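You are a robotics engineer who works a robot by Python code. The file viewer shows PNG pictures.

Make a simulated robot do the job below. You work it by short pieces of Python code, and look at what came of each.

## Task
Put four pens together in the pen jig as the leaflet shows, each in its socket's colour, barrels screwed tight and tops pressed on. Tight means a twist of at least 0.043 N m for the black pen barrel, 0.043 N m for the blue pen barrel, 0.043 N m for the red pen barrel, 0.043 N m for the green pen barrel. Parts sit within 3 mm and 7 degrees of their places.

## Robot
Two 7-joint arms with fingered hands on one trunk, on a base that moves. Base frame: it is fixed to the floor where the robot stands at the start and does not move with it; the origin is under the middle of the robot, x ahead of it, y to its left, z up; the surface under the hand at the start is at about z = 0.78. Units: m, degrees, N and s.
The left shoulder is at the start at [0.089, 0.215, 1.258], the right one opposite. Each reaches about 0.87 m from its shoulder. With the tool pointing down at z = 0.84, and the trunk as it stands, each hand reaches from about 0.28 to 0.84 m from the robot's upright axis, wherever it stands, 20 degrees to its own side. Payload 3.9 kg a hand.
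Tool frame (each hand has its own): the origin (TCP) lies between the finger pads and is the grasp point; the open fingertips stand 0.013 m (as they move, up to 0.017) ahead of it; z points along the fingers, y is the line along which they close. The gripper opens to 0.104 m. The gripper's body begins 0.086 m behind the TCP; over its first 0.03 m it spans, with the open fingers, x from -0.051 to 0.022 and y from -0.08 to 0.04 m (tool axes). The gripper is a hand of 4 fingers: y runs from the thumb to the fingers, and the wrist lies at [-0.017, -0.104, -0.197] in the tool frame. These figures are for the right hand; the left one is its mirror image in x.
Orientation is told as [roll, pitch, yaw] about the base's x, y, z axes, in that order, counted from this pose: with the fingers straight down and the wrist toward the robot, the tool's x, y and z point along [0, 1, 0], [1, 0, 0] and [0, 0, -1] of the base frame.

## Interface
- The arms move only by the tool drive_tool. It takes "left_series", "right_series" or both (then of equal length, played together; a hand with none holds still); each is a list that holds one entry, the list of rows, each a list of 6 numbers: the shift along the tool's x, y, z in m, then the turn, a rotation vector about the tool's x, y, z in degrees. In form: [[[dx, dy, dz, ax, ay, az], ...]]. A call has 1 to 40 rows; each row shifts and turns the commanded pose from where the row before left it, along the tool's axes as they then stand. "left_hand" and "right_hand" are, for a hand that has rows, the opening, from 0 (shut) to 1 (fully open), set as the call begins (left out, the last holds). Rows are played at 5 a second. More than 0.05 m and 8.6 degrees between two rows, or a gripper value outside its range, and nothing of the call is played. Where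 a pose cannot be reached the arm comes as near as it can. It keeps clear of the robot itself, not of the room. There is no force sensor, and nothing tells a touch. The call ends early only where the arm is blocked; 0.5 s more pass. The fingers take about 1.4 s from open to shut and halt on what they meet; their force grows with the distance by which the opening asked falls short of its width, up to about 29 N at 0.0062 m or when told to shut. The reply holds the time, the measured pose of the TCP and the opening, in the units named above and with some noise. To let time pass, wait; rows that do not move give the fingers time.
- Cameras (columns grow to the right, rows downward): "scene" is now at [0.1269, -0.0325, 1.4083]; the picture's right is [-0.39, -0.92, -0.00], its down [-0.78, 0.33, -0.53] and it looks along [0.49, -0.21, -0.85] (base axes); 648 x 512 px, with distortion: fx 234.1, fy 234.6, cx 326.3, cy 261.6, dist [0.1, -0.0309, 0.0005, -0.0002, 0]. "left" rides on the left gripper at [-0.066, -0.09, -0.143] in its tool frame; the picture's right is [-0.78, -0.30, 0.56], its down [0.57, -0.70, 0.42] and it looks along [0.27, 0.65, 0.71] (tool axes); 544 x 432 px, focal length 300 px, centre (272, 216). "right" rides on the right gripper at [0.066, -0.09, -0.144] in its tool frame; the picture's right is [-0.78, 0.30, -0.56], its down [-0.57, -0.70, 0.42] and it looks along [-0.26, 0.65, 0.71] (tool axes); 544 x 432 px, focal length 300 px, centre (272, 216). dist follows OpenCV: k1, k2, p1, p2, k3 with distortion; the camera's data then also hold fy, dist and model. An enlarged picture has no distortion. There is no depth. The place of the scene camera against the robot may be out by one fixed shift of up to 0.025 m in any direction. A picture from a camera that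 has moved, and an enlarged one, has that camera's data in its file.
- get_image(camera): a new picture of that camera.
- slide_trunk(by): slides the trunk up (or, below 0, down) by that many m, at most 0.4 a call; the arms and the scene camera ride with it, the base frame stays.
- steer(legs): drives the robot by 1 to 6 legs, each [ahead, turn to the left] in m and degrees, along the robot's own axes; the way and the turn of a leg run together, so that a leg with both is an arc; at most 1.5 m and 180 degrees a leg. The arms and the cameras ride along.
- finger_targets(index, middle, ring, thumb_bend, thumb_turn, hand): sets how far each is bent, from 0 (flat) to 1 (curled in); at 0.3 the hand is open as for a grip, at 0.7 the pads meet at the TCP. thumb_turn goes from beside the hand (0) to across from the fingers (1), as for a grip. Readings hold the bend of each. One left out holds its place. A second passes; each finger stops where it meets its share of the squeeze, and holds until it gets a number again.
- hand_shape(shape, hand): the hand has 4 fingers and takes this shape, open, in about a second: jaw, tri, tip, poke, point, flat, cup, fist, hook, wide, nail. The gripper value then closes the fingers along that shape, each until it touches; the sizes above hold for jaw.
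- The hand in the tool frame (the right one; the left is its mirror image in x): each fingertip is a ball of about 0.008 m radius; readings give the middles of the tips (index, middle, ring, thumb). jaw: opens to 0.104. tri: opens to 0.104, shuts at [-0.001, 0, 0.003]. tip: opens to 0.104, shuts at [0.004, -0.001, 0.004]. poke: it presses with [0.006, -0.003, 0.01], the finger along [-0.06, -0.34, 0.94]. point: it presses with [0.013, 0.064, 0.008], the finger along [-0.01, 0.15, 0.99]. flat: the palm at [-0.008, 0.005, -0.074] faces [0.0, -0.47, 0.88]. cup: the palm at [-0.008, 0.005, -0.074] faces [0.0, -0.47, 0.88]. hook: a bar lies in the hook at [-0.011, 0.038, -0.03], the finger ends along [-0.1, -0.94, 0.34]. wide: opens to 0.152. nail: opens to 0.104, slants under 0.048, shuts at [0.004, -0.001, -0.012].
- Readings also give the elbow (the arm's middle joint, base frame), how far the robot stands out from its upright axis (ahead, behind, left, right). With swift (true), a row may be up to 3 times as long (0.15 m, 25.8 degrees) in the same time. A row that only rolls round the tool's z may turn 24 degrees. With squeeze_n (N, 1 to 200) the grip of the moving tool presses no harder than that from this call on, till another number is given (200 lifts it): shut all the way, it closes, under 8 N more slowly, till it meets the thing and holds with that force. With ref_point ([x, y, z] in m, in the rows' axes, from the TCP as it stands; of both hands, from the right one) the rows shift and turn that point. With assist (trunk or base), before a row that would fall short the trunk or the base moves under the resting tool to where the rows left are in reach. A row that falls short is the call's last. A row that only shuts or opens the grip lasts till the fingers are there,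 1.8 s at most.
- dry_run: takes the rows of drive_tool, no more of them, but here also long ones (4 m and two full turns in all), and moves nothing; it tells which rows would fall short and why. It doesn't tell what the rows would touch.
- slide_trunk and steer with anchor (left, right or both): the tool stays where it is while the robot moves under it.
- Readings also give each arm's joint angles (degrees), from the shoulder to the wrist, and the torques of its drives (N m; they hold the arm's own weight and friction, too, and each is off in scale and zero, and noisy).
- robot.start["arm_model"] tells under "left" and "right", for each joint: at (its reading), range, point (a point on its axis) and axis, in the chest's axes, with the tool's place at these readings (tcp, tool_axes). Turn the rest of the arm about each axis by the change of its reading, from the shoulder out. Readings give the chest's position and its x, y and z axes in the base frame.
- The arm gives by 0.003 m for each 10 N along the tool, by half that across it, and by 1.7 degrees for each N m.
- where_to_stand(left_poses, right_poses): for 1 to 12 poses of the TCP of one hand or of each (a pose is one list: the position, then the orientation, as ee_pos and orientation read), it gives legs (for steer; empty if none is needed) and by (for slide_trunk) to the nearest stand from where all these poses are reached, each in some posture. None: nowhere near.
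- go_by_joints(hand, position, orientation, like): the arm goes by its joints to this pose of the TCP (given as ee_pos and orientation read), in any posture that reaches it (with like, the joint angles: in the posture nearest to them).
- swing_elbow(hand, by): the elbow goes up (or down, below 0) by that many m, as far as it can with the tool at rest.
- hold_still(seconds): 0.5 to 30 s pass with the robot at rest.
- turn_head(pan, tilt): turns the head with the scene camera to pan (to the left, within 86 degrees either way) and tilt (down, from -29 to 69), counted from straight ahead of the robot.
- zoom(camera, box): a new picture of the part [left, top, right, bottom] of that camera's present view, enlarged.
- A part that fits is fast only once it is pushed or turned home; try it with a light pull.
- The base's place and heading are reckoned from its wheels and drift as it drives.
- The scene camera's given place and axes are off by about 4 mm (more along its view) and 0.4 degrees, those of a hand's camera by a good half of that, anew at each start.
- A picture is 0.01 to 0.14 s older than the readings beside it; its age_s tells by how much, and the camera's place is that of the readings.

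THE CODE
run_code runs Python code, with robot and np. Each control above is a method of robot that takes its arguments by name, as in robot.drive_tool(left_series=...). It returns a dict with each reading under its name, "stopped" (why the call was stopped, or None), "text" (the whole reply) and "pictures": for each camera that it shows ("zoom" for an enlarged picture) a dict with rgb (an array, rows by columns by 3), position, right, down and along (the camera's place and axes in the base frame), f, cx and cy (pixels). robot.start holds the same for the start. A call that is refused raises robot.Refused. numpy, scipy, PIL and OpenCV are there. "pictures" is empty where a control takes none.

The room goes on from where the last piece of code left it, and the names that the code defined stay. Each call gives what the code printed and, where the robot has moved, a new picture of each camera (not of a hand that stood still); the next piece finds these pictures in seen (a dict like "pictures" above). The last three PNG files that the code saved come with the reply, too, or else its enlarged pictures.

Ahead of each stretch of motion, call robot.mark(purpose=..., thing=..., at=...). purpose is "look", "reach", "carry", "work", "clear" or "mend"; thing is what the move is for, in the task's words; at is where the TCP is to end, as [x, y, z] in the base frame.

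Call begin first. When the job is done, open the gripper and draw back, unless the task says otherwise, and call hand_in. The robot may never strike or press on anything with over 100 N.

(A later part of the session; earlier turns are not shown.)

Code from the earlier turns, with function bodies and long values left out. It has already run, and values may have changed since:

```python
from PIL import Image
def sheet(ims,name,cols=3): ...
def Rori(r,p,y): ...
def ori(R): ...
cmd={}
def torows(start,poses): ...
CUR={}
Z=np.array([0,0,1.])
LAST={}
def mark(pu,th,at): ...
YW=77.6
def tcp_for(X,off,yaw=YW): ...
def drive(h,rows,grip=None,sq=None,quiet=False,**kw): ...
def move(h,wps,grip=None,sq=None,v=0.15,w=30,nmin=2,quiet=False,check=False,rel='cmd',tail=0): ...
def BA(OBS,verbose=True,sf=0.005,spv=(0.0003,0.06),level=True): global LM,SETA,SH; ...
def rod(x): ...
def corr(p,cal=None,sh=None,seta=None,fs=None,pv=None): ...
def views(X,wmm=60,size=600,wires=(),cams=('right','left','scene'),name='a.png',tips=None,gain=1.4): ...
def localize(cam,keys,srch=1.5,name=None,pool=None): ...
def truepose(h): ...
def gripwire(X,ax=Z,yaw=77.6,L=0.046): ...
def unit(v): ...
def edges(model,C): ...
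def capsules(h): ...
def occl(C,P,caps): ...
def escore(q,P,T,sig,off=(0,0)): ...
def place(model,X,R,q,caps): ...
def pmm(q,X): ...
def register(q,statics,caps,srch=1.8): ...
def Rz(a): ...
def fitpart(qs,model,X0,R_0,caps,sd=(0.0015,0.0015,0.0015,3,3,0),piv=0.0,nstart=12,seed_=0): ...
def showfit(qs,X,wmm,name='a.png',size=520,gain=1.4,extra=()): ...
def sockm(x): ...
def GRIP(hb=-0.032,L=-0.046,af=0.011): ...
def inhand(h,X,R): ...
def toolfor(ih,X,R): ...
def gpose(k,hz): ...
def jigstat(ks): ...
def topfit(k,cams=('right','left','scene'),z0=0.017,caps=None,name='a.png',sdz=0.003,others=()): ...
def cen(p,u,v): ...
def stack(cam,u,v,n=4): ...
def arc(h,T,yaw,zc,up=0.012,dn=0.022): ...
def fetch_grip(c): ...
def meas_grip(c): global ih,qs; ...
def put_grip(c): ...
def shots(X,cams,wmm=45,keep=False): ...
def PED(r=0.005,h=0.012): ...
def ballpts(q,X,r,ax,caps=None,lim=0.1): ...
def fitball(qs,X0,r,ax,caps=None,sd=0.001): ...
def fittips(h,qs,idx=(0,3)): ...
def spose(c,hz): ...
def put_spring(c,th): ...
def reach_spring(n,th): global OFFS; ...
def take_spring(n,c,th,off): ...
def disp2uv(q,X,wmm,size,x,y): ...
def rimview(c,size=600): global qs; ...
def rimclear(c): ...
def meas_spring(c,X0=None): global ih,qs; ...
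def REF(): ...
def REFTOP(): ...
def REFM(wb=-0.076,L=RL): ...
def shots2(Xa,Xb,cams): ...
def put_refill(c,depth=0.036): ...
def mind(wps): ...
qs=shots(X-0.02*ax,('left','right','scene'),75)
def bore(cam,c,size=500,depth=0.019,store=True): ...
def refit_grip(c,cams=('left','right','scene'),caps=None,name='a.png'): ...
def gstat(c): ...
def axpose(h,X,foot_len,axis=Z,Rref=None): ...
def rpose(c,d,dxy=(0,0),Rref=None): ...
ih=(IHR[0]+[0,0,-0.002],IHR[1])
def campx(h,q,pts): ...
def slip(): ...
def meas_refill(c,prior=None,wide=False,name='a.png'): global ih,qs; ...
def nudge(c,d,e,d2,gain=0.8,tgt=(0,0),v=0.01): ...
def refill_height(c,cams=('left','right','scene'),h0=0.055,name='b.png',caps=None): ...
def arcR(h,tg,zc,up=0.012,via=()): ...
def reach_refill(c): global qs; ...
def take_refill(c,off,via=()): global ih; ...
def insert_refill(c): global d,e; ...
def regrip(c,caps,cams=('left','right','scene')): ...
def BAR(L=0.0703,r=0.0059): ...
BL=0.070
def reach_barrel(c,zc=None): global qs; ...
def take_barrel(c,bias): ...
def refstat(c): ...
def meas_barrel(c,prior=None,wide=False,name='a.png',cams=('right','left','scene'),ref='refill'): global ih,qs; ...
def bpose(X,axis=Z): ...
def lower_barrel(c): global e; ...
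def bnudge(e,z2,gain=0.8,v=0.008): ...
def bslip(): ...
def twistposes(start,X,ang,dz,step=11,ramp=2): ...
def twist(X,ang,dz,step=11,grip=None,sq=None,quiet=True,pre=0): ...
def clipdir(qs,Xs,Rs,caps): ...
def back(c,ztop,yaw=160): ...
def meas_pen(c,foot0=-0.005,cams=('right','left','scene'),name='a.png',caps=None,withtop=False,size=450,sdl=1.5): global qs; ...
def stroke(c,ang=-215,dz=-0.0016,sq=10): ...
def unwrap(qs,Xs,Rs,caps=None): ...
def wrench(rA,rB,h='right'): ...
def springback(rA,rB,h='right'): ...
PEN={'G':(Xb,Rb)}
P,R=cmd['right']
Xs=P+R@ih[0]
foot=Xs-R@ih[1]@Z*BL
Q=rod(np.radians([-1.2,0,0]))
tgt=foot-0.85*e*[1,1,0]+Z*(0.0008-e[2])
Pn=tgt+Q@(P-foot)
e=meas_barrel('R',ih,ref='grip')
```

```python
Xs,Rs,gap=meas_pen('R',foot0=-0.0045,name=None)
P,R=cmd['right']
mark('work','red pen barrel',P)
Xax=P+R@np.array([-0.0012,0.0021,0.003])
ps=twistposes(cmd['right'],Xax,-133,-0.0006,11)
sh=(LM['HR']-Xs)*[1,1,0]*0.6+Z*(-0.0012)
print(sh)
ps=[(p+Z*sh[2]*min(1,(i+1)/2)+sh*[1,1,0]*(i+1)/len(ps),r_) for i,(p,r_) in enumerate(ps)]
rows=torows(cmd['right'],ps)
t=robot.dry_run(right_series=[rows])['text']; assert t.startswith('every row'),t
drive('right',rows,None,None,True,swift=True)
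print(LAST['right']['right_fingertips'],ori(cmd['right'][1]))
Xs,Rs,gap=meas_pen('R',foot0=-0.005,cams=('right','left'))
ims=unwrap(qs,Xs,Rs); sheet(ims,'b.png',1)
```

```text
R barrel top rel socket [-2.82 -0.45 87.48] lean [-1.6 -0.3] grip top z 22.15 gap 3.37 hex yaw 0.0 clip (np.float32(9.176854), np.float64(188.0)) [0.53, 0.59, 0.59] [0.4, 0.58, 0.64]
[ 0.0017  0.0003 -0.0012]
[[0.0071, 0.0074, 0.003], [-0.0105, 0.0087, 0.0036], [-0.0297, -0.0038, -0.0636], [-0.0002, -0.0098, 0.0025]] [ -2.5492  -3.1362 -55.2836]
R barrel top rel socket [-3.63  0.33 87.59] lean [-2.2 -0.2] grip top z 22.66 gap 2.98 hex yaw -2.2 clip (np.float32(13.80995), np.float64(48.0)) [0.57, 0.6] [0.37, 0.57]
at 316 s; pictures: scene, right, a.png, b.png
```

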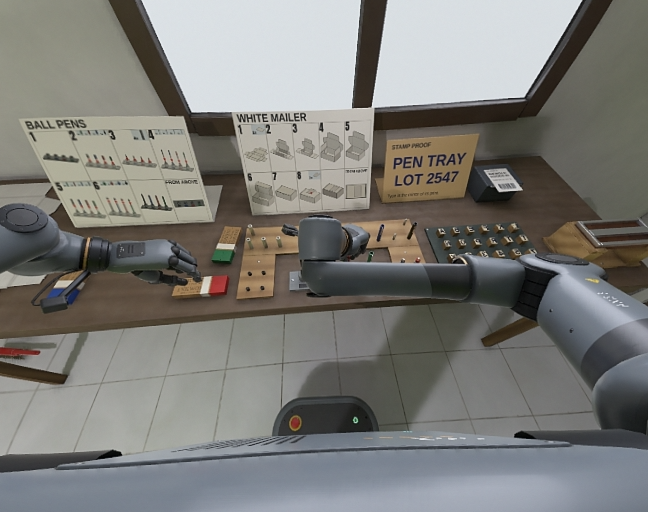

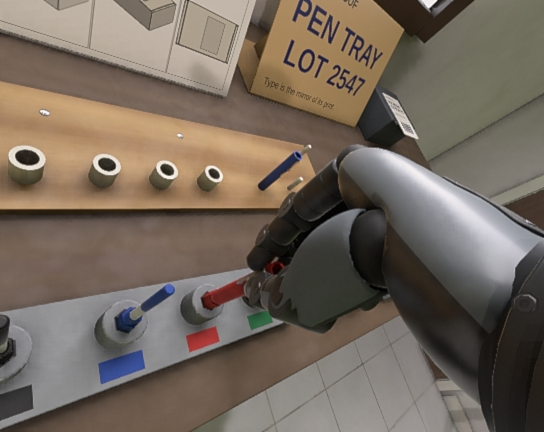

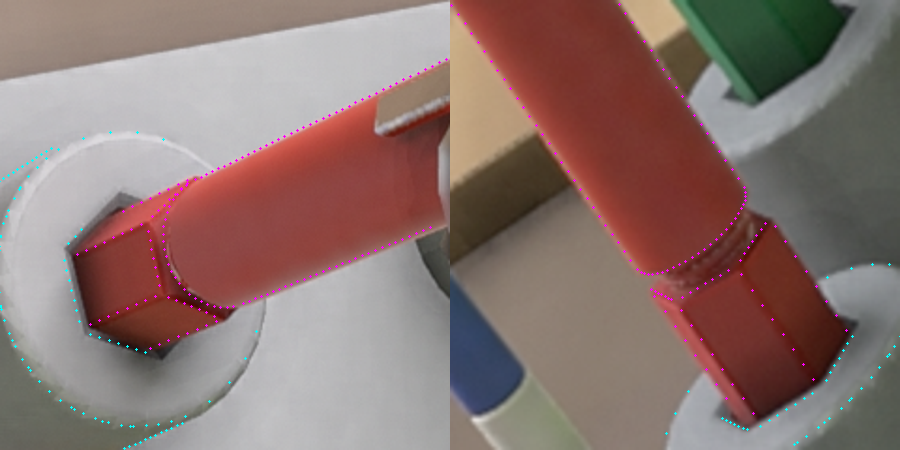

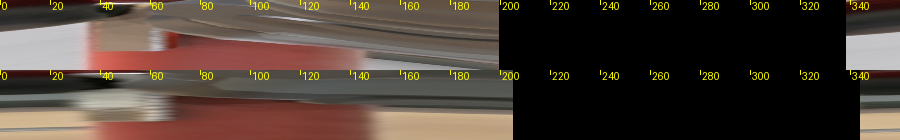

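```python
back('R',Xs[2],yaw=165)
stroke('R',ang=-221,dz=-0.0016,sq=10)
print(LAST['right']['right_fingertips'],ori(cmd['right'][1]))
Xs,Rs,gap=meas_pen('R',foot0=-0.0057,cams=('right','left'))
ims=unwrap(qs,Xs,Rs); sheet(ims,'b.png',1)
```

```text
[[0.0072, 0.0088, 0.0045], [-0.0104, 0.0046, 0.0042], [-0.0292, -0.0036, -0.0646], [0.0, -0.0103, 0.0034]] [  0.   0. -56.]
R barrel top rel socket [-0.57  2.14 86.92] lean [-0.2  1. ] grip top z 22.25 gap 2.68 hex yaw -1.9 clip (np.float32(9.928333), np.float64(52.0)) [0.64, 0.54] [0.38, 0.55]
at 327 s; pictures: scene, right, a.png, b.png
```

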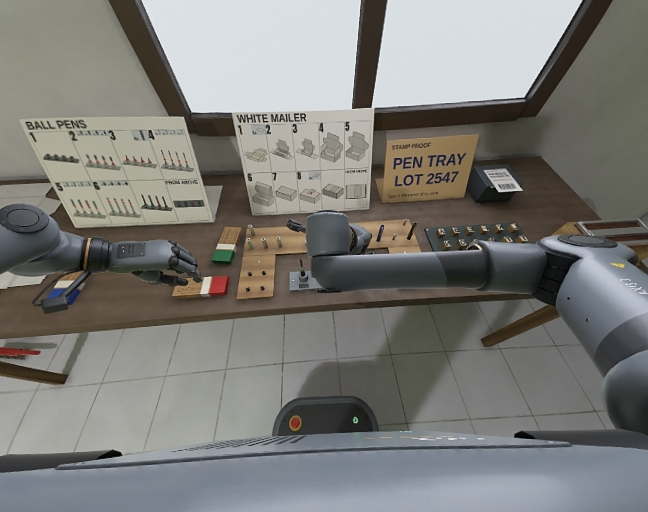

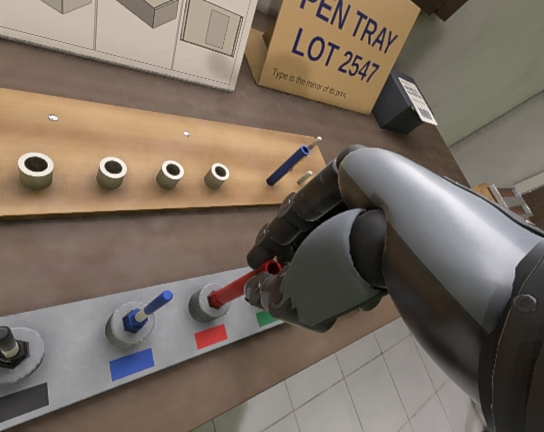

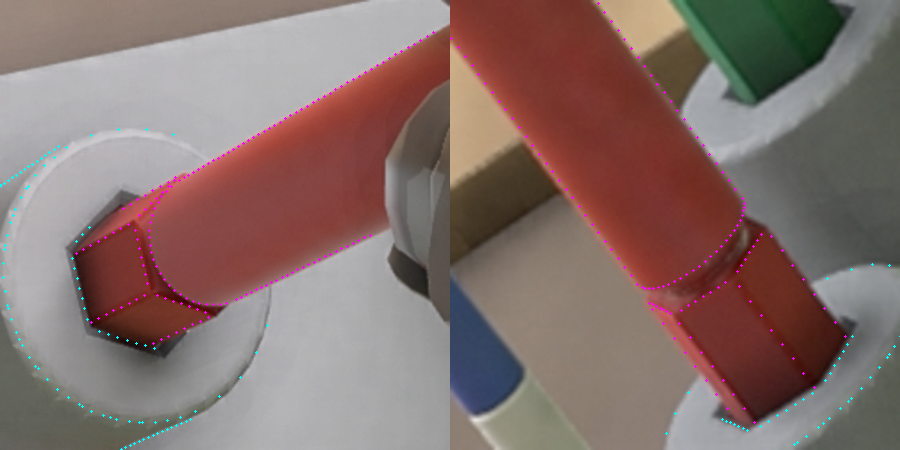

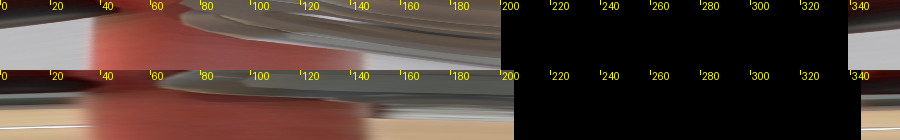

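```python
for i in range(2):
    back('R',LM['HR'][2]+0.0868-0.0007*i,yaw=165)
    stroke('R',ang=-221,dz=-0.0016,sq=10)
    print(LAST['right']['right_fingertips'],ori(cmd['right'][1]))
    Xs,Rs,gap=meas_pen('R',foot0=-0.0063-0.0007*i,cams=('right','left'))
    ims=unwrap(qs,Xs,Rs); sheet(ims,'b%d.png'%i,1)
```

```text
[[0.0075, 0.0014, 0.0029], [-0.0116, 0.0088, 0.0037], [-0.0306, -0.0046, -0.0637], [0.0011, -0.0054, 0.0018]] [  0.   0. -56.]
R barrel top rel socket [-5.37  2.68 87.08] lean [-3.3  1.7] grip top z 23.01 gap 2.20 hex yaw -1.4 clip (np.float32(13.64311), np.float64(156.0)) [0.66, 0.64] [0.37, 0.56]
[[0.0066, 0.0028, 0.0026], [-0.0113, 0.0091, 0.0044], [-0.0293, -0.0056, -0.0647], [-0.0015, -0.01, 0.0016]] [  0.   0. -56.]
R barrel top rel socket [-3.75 -0.35 85.18] lean [-2.2 -0.1] grip top z 23.12 gap 0.11 hex yaw -3.6 clip (np.float32(4.7326207), np.float64(48.0)) [0.57, 0.54] [0.36, 0.56]
at 351 s; pictures: scene, b0.png, a.png, b1.png
```

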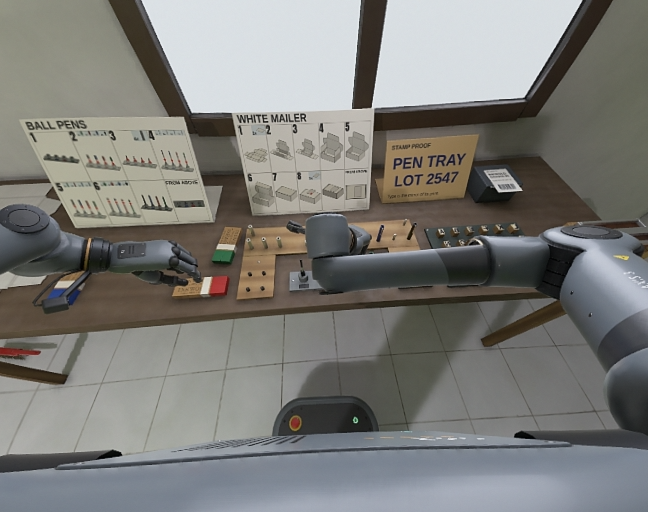

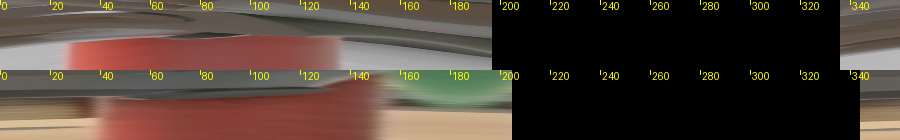

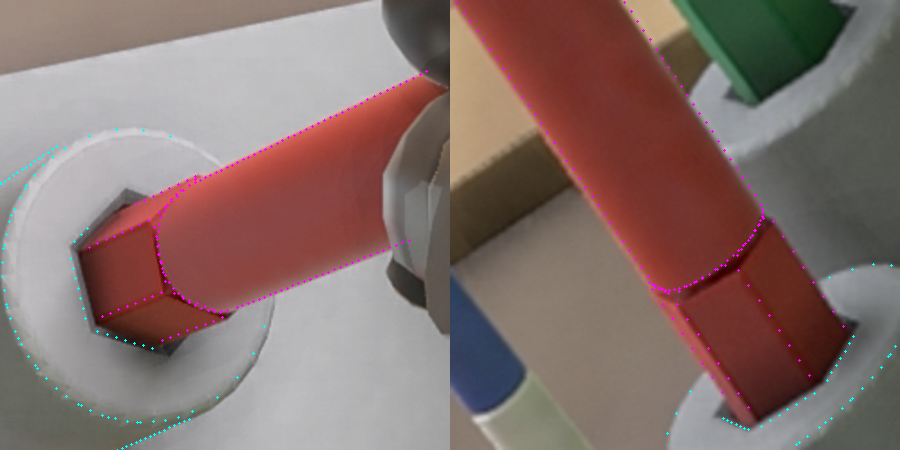

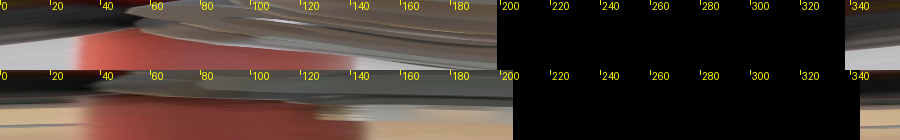

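```python
back('R',LM['HR'][2]+0.0853,yaw=165)
stroke('R',ang=-221,dz=-0.0016,sq=10)
print(LAST['right']['right_fingertips'],ori(cmd['right'][1]))
Xs,Rs,gap=meas_pen('R',foot0=-0.0077,cams=('right','left'))
ims=unwrap(qs,Xs,Rs); sheet(ims,'b.png',1)
```

```text
[[0.0064, 0.0074, 0.0043], [-0.0107, 0.0065, 0.0038], [-0.03, -0.0039, -0.0642], [-0.0002, -0.0103, 0.0028]] [  0.   0. -56.]
R barrel top rel socket [-2.96  1.67 84.62] lean [-1.7  1.1] grip top z 22.64 gap 0.02 hex yaw -3.0 clip (np.float32(2.596249), np.float64(48.0)) [0.62, 0.58] [0.37, 0.55]
at 363 s; pictures: scene, a.png, b.png
```

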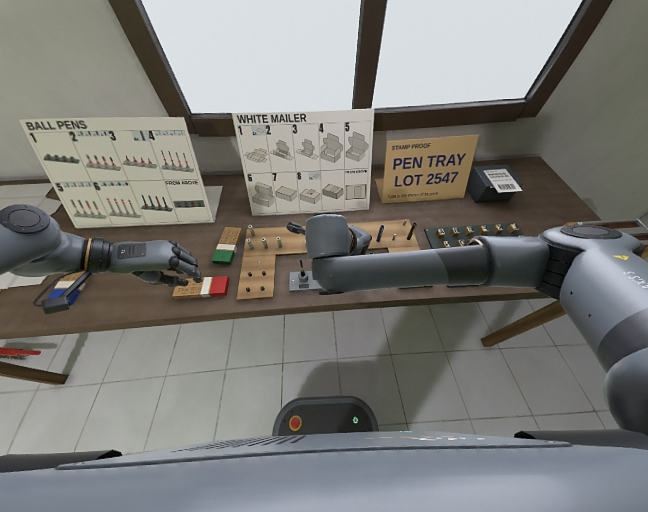

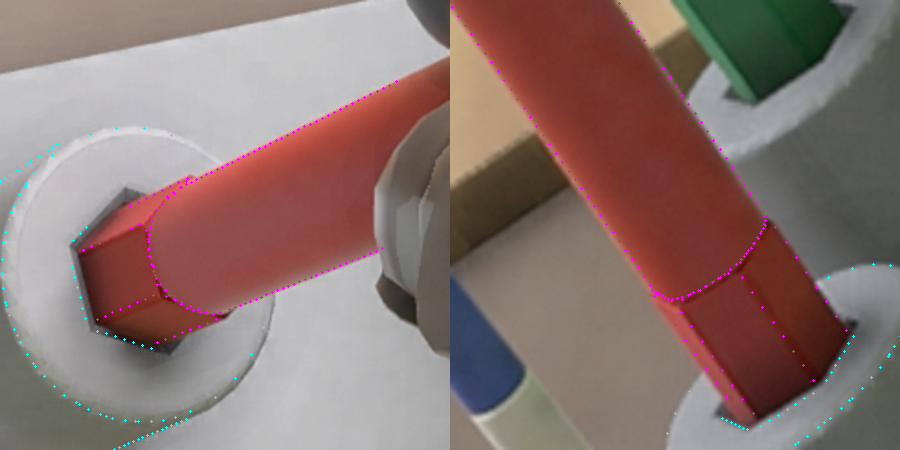

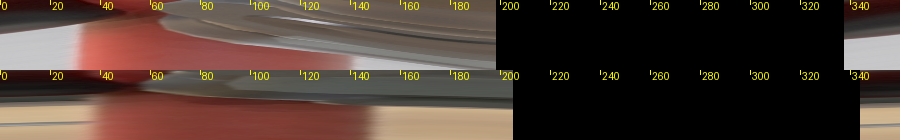

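```python
back('R',LM['HR'][2]+0.0846,yaw=165)
Xs,Rs,gap=meas_pen('R',foot0=-0.0078)
ims=unwrap(qs,Xs,Rs); sheet(ims,'b.png',1)
```

```text
R barrel top rel socket [-0.08 -0.98 84.68] lean [ 0.2 -0.8] grip top z 22.56 gap 0.12 hex yaw 0.4 clip (np.float32(17.698532), np.float64(284.0)) [0.51, 0.57, 0.14] [0.43, 0.54, 0.63]
at 369 s; pictures: scene, right, a.png, b.png
```

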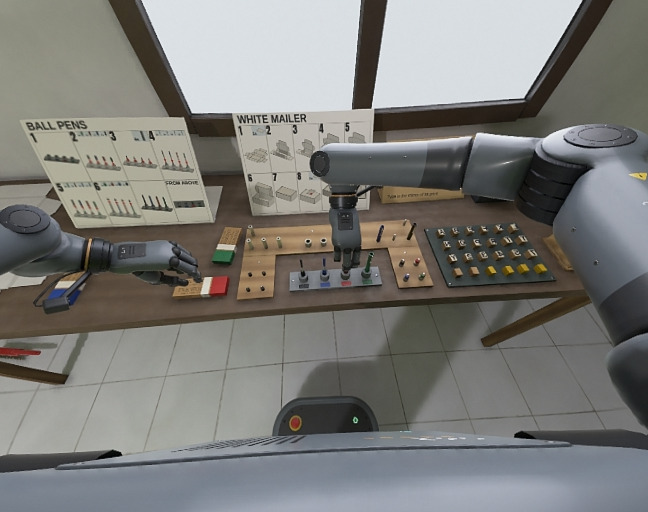

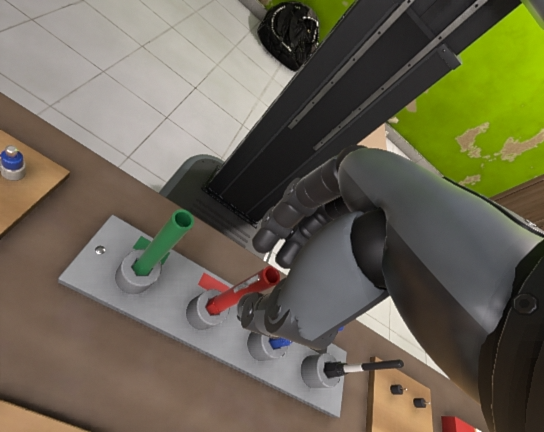

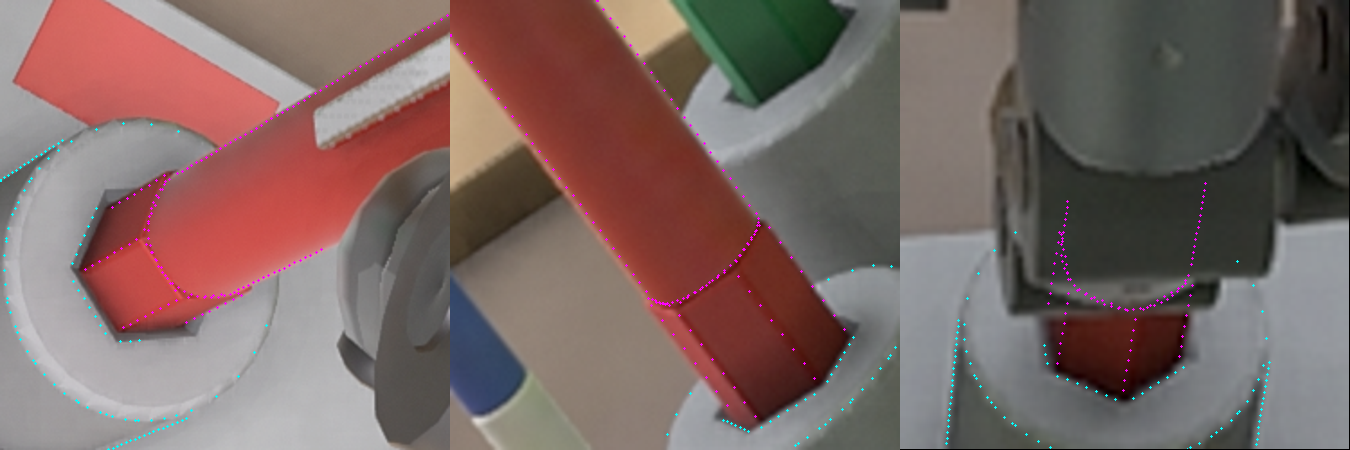

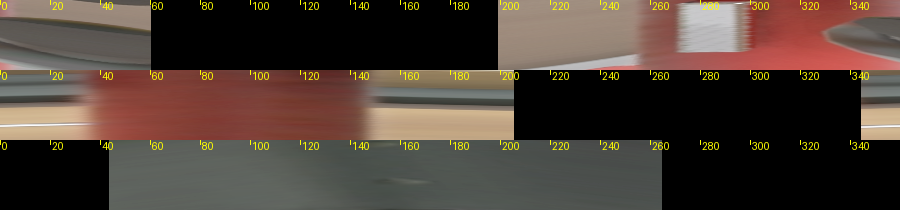

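```python
r0=drive('right',[[0.]*6],grip=0,sq=15,quiet=True); print(r0['right_fingertips'])
P,R=cmd['right']; A_=np.r_[LM['HR'][:2],P[2]]
ps=twistposes(cmd['right'],A_,-96,-0.0009,12); ps+=twistposes(ps[-1],A_,-64,-0.0002,8)
rows=torows(cmd['right'],ps)
t=robot.dry_run(right_series=[rows])['text']; assert t.startswith('every row'),t
rA=drive('right',rows,None,None,True,swift=True)
print(rA['right_fingertips'],ori(cmd['right'][1]))
pa=CUR['right']
Xs,Rs,gap=meas_pen('R',foot0=-0.008)
ims=unwrap(qs,Xs,Rs); sheet(ims,'b.png',1)
print(rA['text'][:1500])
```

```text
[[0.008, 0.0092, 0.0048], [-0.0112, 0.0078, 0.0031], [-0.0304, -0.007, -0.0562], [0.0, -0.0106, 0.0014]]
[[0.0071, 0.005, 0.0031], [-0.0106, 0.0085, 0.0038], [-0.0305, -0.0054, -0.064], [-0.0082, -0.0085, 0.0016]] [0. 0. 5.]
R barrel top rel socket [-2.25  1.83 84.53] lean [-1.3  1.2] grip top z 22.50 gap 0.06 hex yaw -5.5 clip (np.float32(0.89545476), np.float64(44.0)) [0.55, 0.5, 0.27] [0.5, 0.55, 0.64]
t: 374.9
left_ee_pos: [0.4101, 0.1915, 0.9135]
left_orientation: [-0.1, -15.0, -86.0]
left_width: 0.0155
left_shape: tip
left_bend: [0.63, 0.93, 0.95, 0.64, 1.0]
left_fingertips: [[-0.0078, 0.0148, 0.0059], [0.0108, -0.0044, -0.0465], [0.0304, -0.0069, -0.0539], [-0.0004, -0.0168, 0.0027]]
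left_joint angles: [-12.4, 89.7, -5.7, 116.2, 134.6, -47.4, -75.3]
left_joint torques: [6.8, 12.8, 8.8, 2.55, 0.19, 0.18, 0.01]
left_elbow: [0.1278, 0.4844, 1.2214]
right_ee_pos: [0.3753, -0.1831, 0.8901]
right_orientation: [0.3, 0.1, 5.7]
right_width: 0.0008
right_shape: tri
right_bend: [0.71, 0.69, 1.0, 0.69, 1.0]
right_fingertips: [[0.0071, 0.005, 0.0031], [-0.0106, 0.0085, 0.0038], [-0.0305, -0.0054, -0.064], [-0.0082, -0.0085, 0.0016]]
right_joint angles: [58.2, 64.3, -88.9, 128.7, 22.4, -56.2, 80.0]
right_joint torques: [11.36, 3.41, 6.14, 4.1, -0.87, 0.03, 0.08]
right_elbow: [0.0786, -0.4811, 1.1817]
right joints allow a turn about the tool's z of: [100.0, -50.0]
trunk travel left (down, up): [-0.68, 0.26]
robot x, y, heading: [-0.0731, 0.0124, -15.0]
stands out: [0.539, 0.244, 0.577, 0.509]
chest position: [-0.074, 0.0089, 1.2286]
chest axes: [[0.9666, -0.2562, -0.0005], [0.2562, 0.9666, -0.0001], [0.0005, 0.0, 1.0]]
head pan, tilt: [-2.0, 57.1]
at 375 s; pictures: scene, right, a.png, b.png
```

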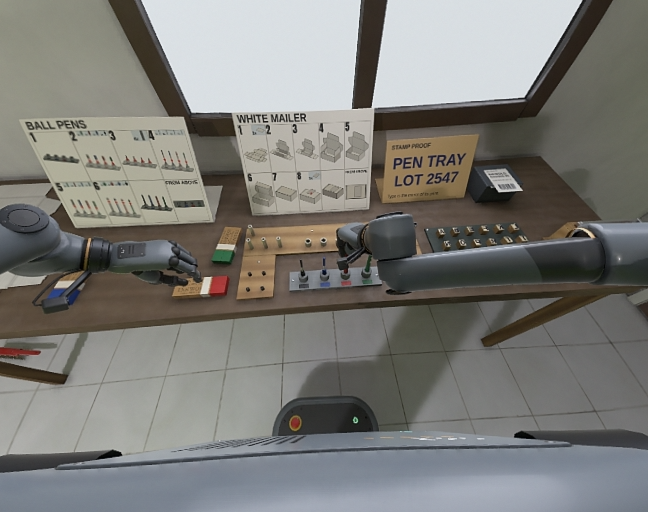

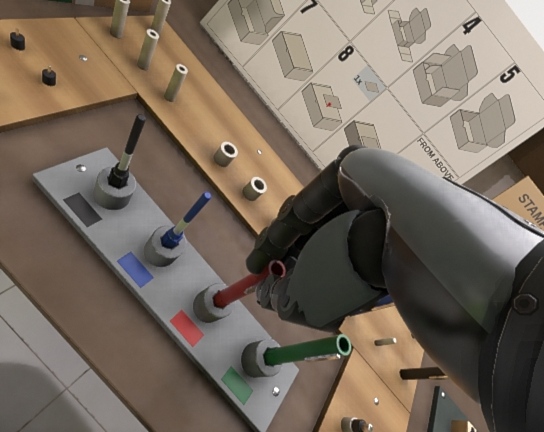

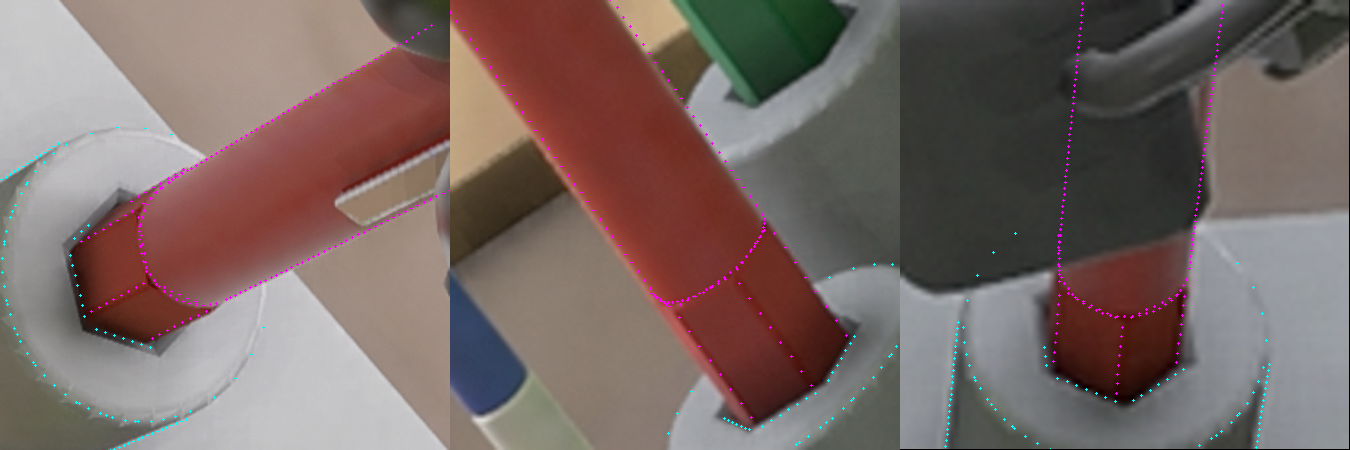

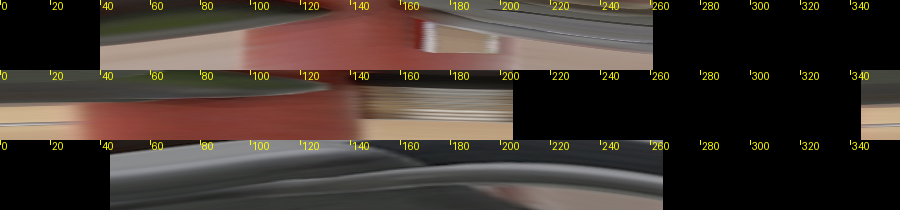

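```python
pas=[robot.get_image(camera='right') for i in range(3)]
mark('clear','red pen barrel',cmd['right'][0])
rB=drive('right',[[0.]*6],grip=0.26,quiet=True)
pbs=[robot.get_image(camera='right') for i in range(3)]
for a_,b_ in zip(pas,pbs): springback(a_,b_)
springback(pas[0],pas[1]); springback(pbs[0],pbs[2])
print([r.get('right_joint torques') for r in [rA]+pas],[r.get('right_joint torques') for r in [rB]+pbs])
Xs,Rs,gap=meas_pen('R',foot0=-0.008)
ims=unwrap(qs,Xs,Rs); sheet(ims,'b.png',1)
```

```text
spring-back: shift mm [-0.78  0.05 -0.22] turn deg [-0.34   0.062 -0.11 ] sd [0.059 0.06  0.065] n 375 res px 0.524 -> twist 0.065 N m
spring-back: shift mm [-0.73  0.06 -0.18] turn deg [-0.328  0.048 -0.113] sd [0.059 0.05  0.051] n 379 res px 0.514 -> twist 0.066 N m
spring-back: shift mm [-0.7   0.   -0.21] turn deg [-0.347  0.057 -0.111] sd [0.011 0.012 0.011] n 384 res px 0.160 -> twist 0.065 N m
spring-back: shift mm [ 0.02  0.22 -0.23] turn deg [-0.045 -0.039 -0.04 ] sd [0.566 0.778 0.535] n 310 res px 4.011 -> twist 0.023 N m
spring-back: shift mm [-0.04  0.03  0.01] turn deg [-0.     0.002  0.001] sd [0.013 0.015 0.011] n 377 res px 0.165 -> twist -0.000 N m
[[11.36, 3.41, 6.14, 4.1, -0.87, 0.03, 0.08], None, None, None] [[12.3, 3.86, 6.94, 3.58, -1.26, 0.16, 0.07], None, None, None]
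R barrel top rel socket [-0.89  0.53 83.8 ] lean [-0.6  0.2] grip top z 22.32 gap -0.52 hex yaw -5.0 clip (np.float32(6.017971), np.float64(180.0)) [0.6, 0.49, 0.21] [0.48, 0.54, 0.64]
at 376 s; pictures: scene, right, a.png, b.png
```

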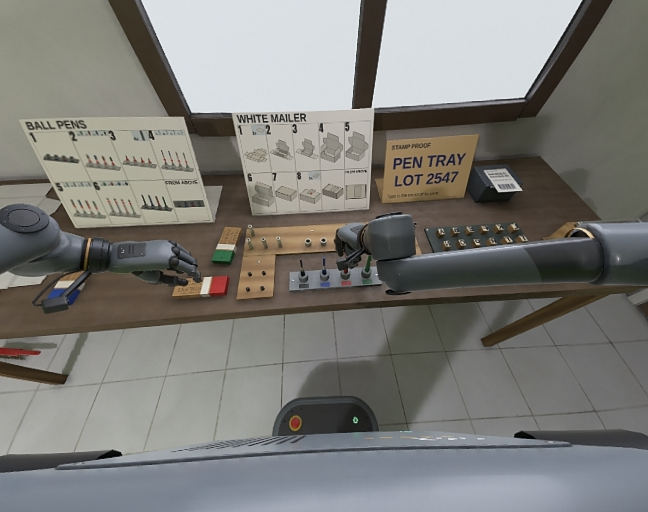

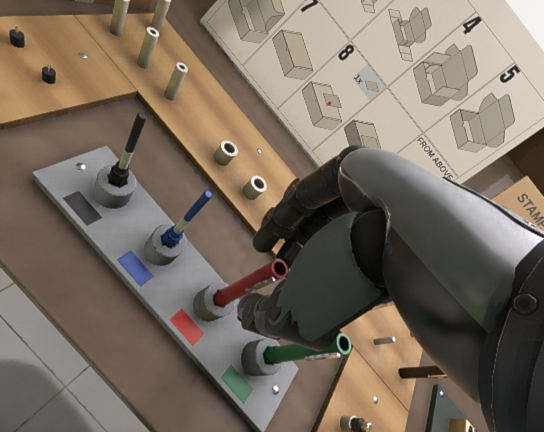

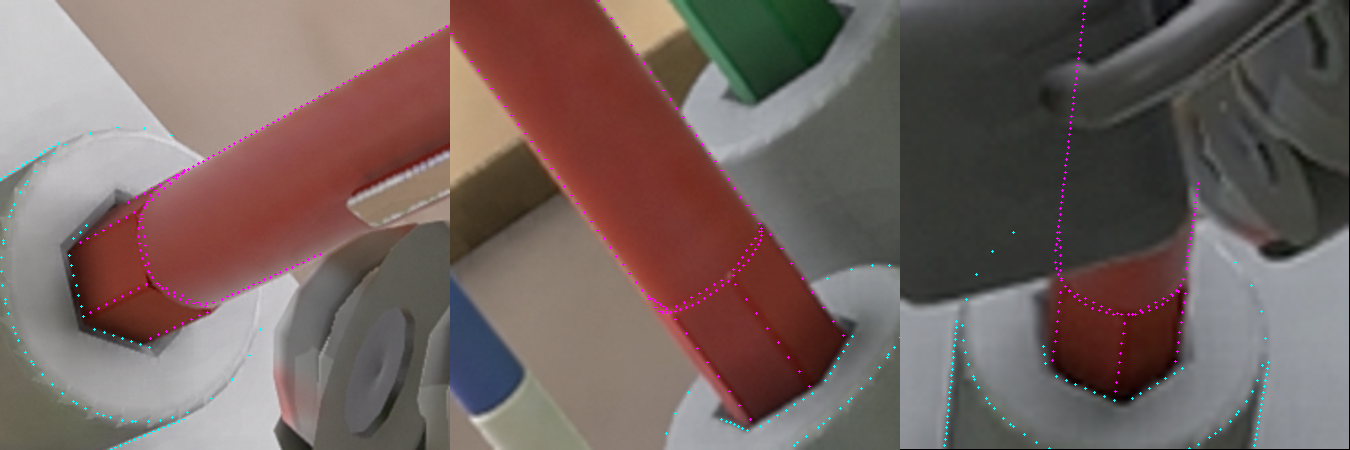

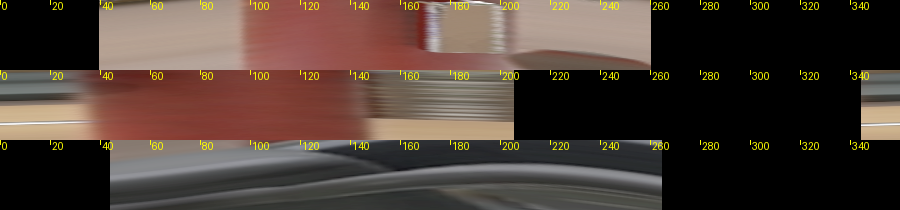

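```python
try: wrench(rA,rB)
except Exception as ex: print(ex)
p0=robot.get_image(camera='right')
rC=drive('right',[[0.]*6],quiet=True)
p1=robot.get_image(camera='right')
springback(p0,p1)
print(rB['right_joint torques'],rC['right_joint torques'])
print(rB['right_joint angles'],rC['right_joint angles'],rA['right_joint angles'])
sheet([Image.fromarray(p1['pictures']['right']['rgb'])],'a.png',1)
```

```text
dtorque [-0.94 -0.45 -0.8   0.52  0.39 -0.13  0.01] F [-2.   0.5 -0.4] M [-0.156  0.086 -0.134] sd Mz 0.051
spring-back: shift mm [0.08 0.11 0.17] turn deg [-0.003 -0.009 -0.002] sd [0.014 0.015 0.014] n 371 res px 0.192 -> twist 0.001 N m
[12.3, 3.86, 6.94, 3.58, -1.26, 0.16, 0.07] [12.24, 4.14, 6.99, 3.57, -1.26, 0.18, 0.08]
[58.3, 64.1, -89.0, 128.7, 22.4, -56.6, 79.9] [58.3, 64.1, -89.0, 128.7, 22.4, -56.6, 79.9] [58.2, 64.3, -88.9, 128.7, 22.4, -56.2, 80.0]
at 377 s; pictures: scene, a.png
```

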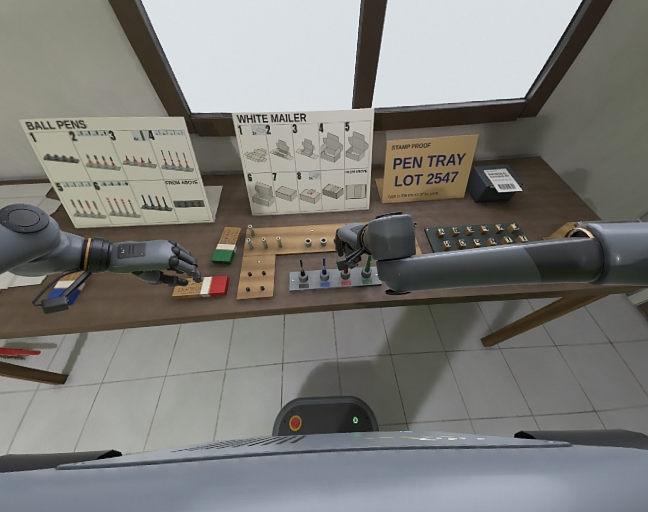

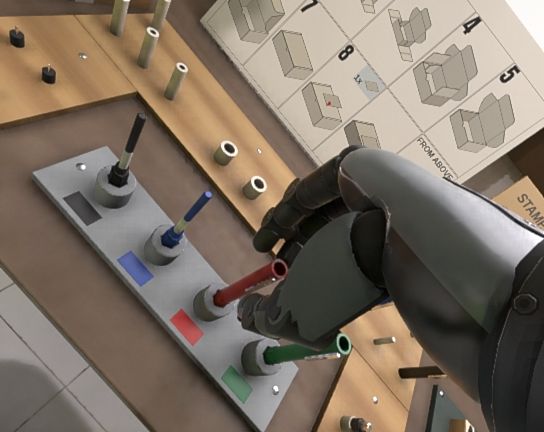

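```python
PEN['R']=(Xs,Rs)
bias=reach_barrel('B',zc=0.925)
```

```text
[(array([-0.2, -0.1]), np.float64(0.69)), (array([-0.5,  2. ]), np.float64(0.58)), (array([0.2, 0.1]), np.float64(0.81))]
 tip 0 seen in tool [ 9.9 20.8  4.8] read [ 8.8 20.   3.6] 14.1
 tip 1 seen in tool [-10.5  21.4   5.2] read [-11.7  20.    3.6] 6.4
 tip 3 seen in tool [  1.9 -20.    2.9] read [ -0.7 -20.6   2.5] 9.5
hand offset seen, tool mm [1.64 0.91 1.05]
at 380 s; pictures: scene, right, b.png
```

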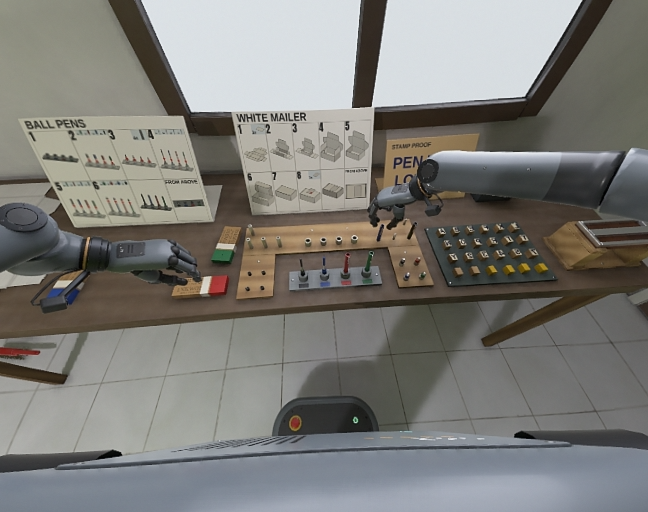

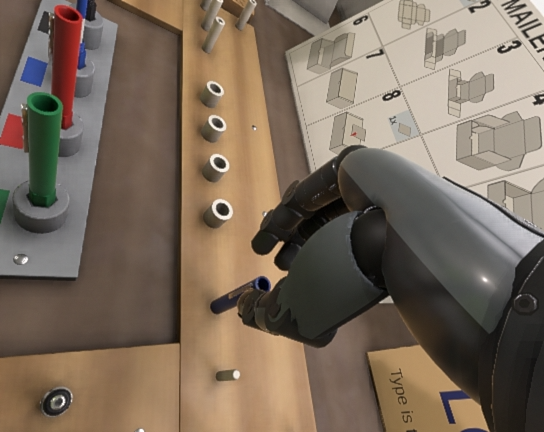

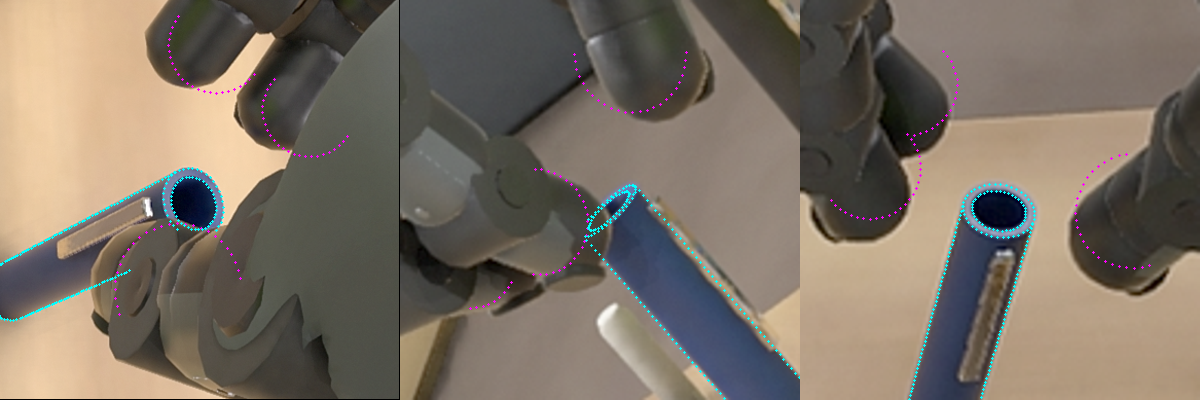

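```python
take_barrel('B',bias)
print(LAST['right']['right_fingertips'])
e=meas_barrel('B',(np.array([-0.0012,0.0015,-0.0043]),rod(np.radians([2.0,0,0]))@Rori(0,0,YW).T),True)
```

```text
right P [ 0.4726 -0.3315  0.8512] ori [-0.01 -0.11 47.91] w 0.003 t 381.9 stop None
  tips [[0.0078, 0.0052, 0.0041], [-0.0104, 0.0086, 0.0043], [-0.0301, -0.008, -0.0559], [0.0007, -0.0116, 0.0015]] bend [0.7, 0.69, 0.96, 0.67, 1.0] q [67.0, 61.3, -86.2, 87.4, 112.2, -33.0, -39.7]
  meas-cmd mm [-1.6697  2.3746 -2.0896] [ 0.07 -0.08  0.31]
[[0.0071, 0.0042, 0.0032], [-0.0109, 0.0084, 0.0041], [-0.0298, -0.0044, -0.0639], [0.0, -0.0114, 0.0022]]
foot rel refill [-4.57 -2.52  5.76] lean [2.15 3.09] inhand [ 0.4  1.6 -5.1] [-1.44  3.48] [0.45, 0.53, 0.6] [([-1.0, 0.1], 0.59), ([-0.5, 1.9], 0.65), ([-0.4, 0.0], 0.64)]
at 386 s; pictures: scene, right, a.png
```

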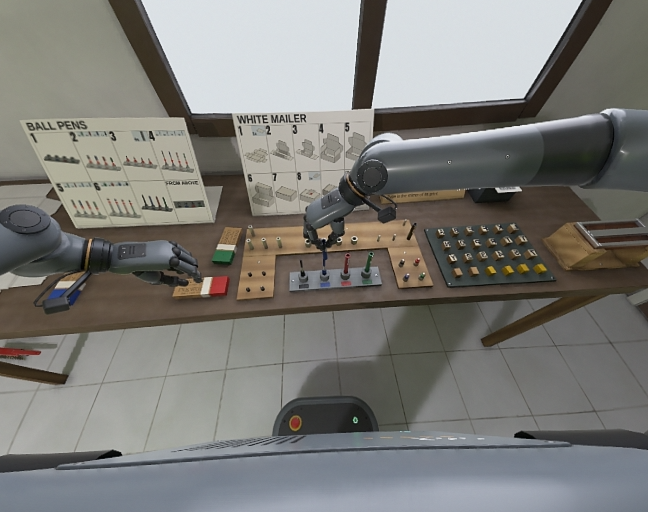

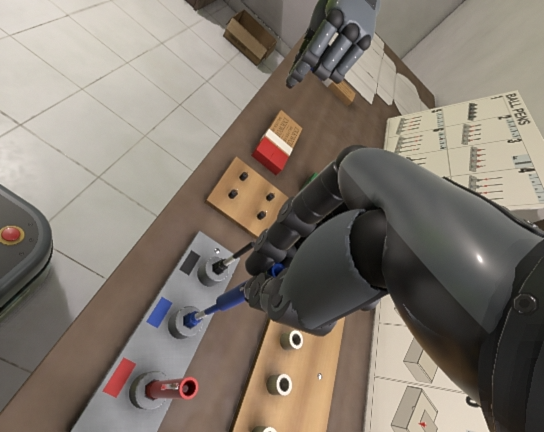

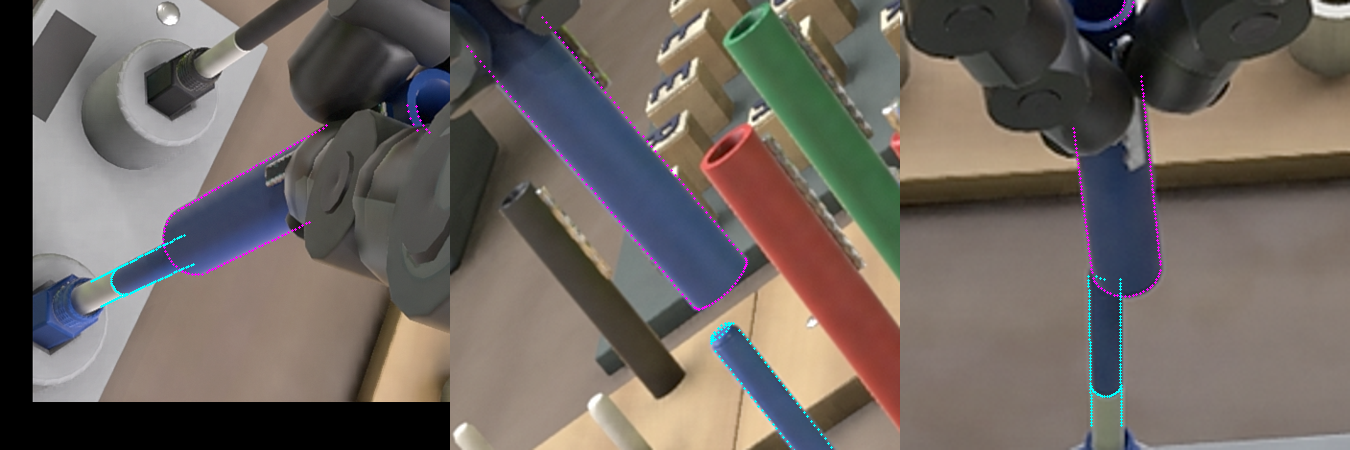

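```python
print(lower_barrel('B'))
```

```text
foot rel refill [ 0.01  0.43 -6.58] lean [-0.44  0.07] inhand [ 1.   1.4 -4.6] [-0.98  2.98] [0.45, 0.57, 0.61] [([-0.5, -0.8], 0.65), ([-0.6, 1.8], 0.63), ([-0.5, 0.1], 0.62)]
foot rel grip [1.39 0.52 1.96] lean [-0.44  0.37] inhand [ 0.4  2.  -4. ] [-0.46  2.78] [0.45, 0.56, 0.54] [([-0.3, -1.5], 0.43), ([-0.6, 1.4], 0.52), ([-0.3, 0.0], 0.52)]
True
at 390 s; pictures: scene, right, a.png
```

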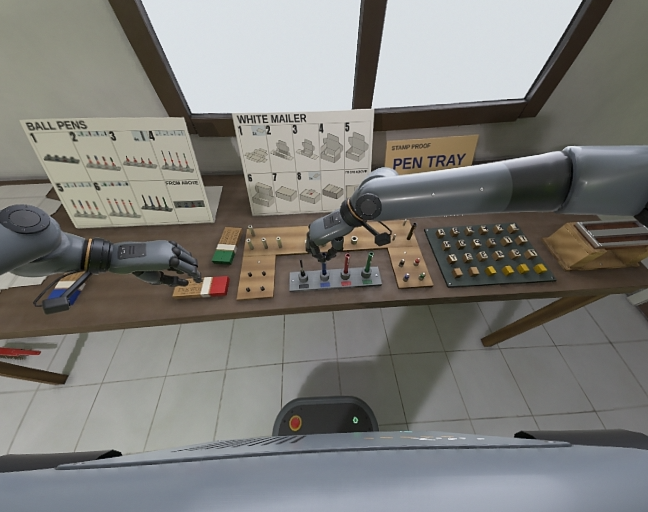

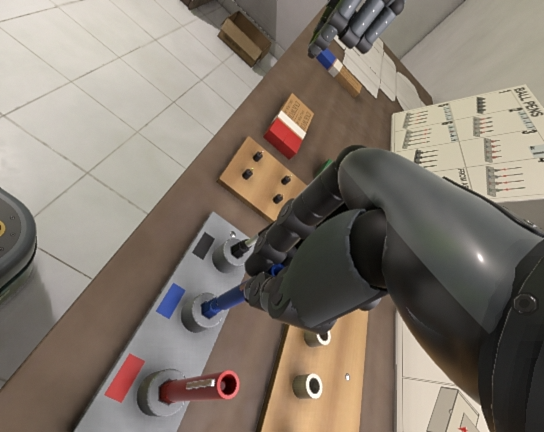

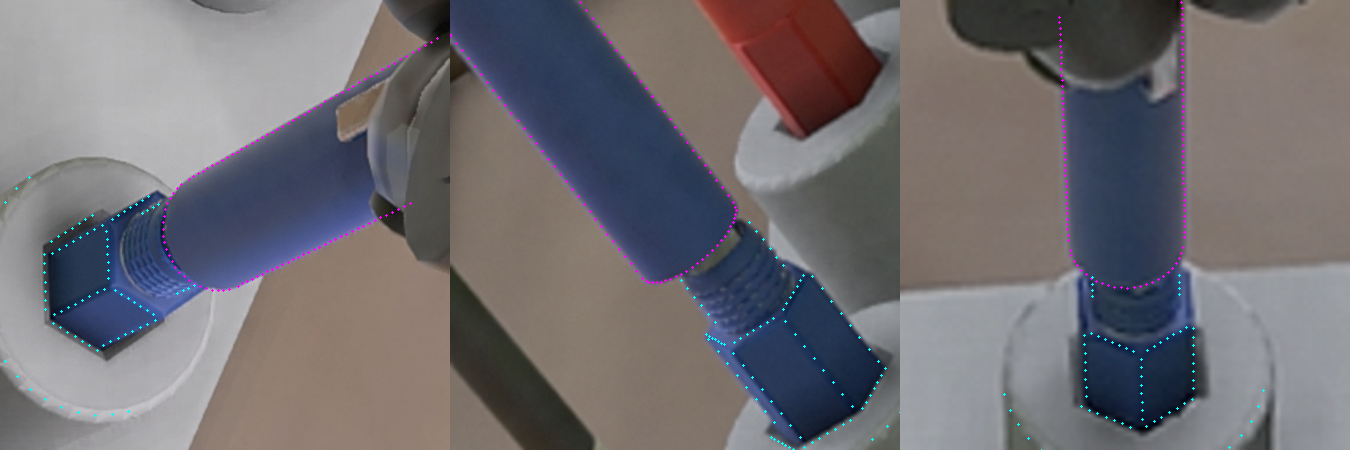

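```python
bnudge(e,0.0006,gain=0.85)
e=meas_barrel('B',ih,ref='grip')
if np.linalg.norm(e[:2])<0.0009:
    bnudge(e,-0.0038,gain=0.6)
    e=meas_barrel('B',ih,ref='grip')
print(LAST['right']['right_fingertips'])
```

```text
foot rel grip [ 0.31 -0.57  1.53] lean [-0.49  0.  ] inhand [ 0.1  0.9 -5. ] [-0.49  2.4 ] [0.45, 0.58, 0.54] [([-0.1, -0.6], 0.42), ([-0.7, 1.5], 0.53), ([-0.4, -0.0], 0.51)]
foot rel grip [-0.24 -0.18 -4.84] lean [-0.69  0.24] inhand [ 0.8  1.1 -3.9] [-0.24  2.6 ] [0.48, 0.53, 0.52] [([-0.1, -1.0], 0.43), ([-0.7, 1.5], 0.51), ([-0.2, -0.1], 0.5)]
[[0.0062, 0.0031, 0.0023], [-0.0107, 0.0078, 0.0037], [-0.0298, -0.0044, -0.0639], [0.0, -0.0114, 0.0022]]
at 392 s; pictures: scene, right, a.png
```

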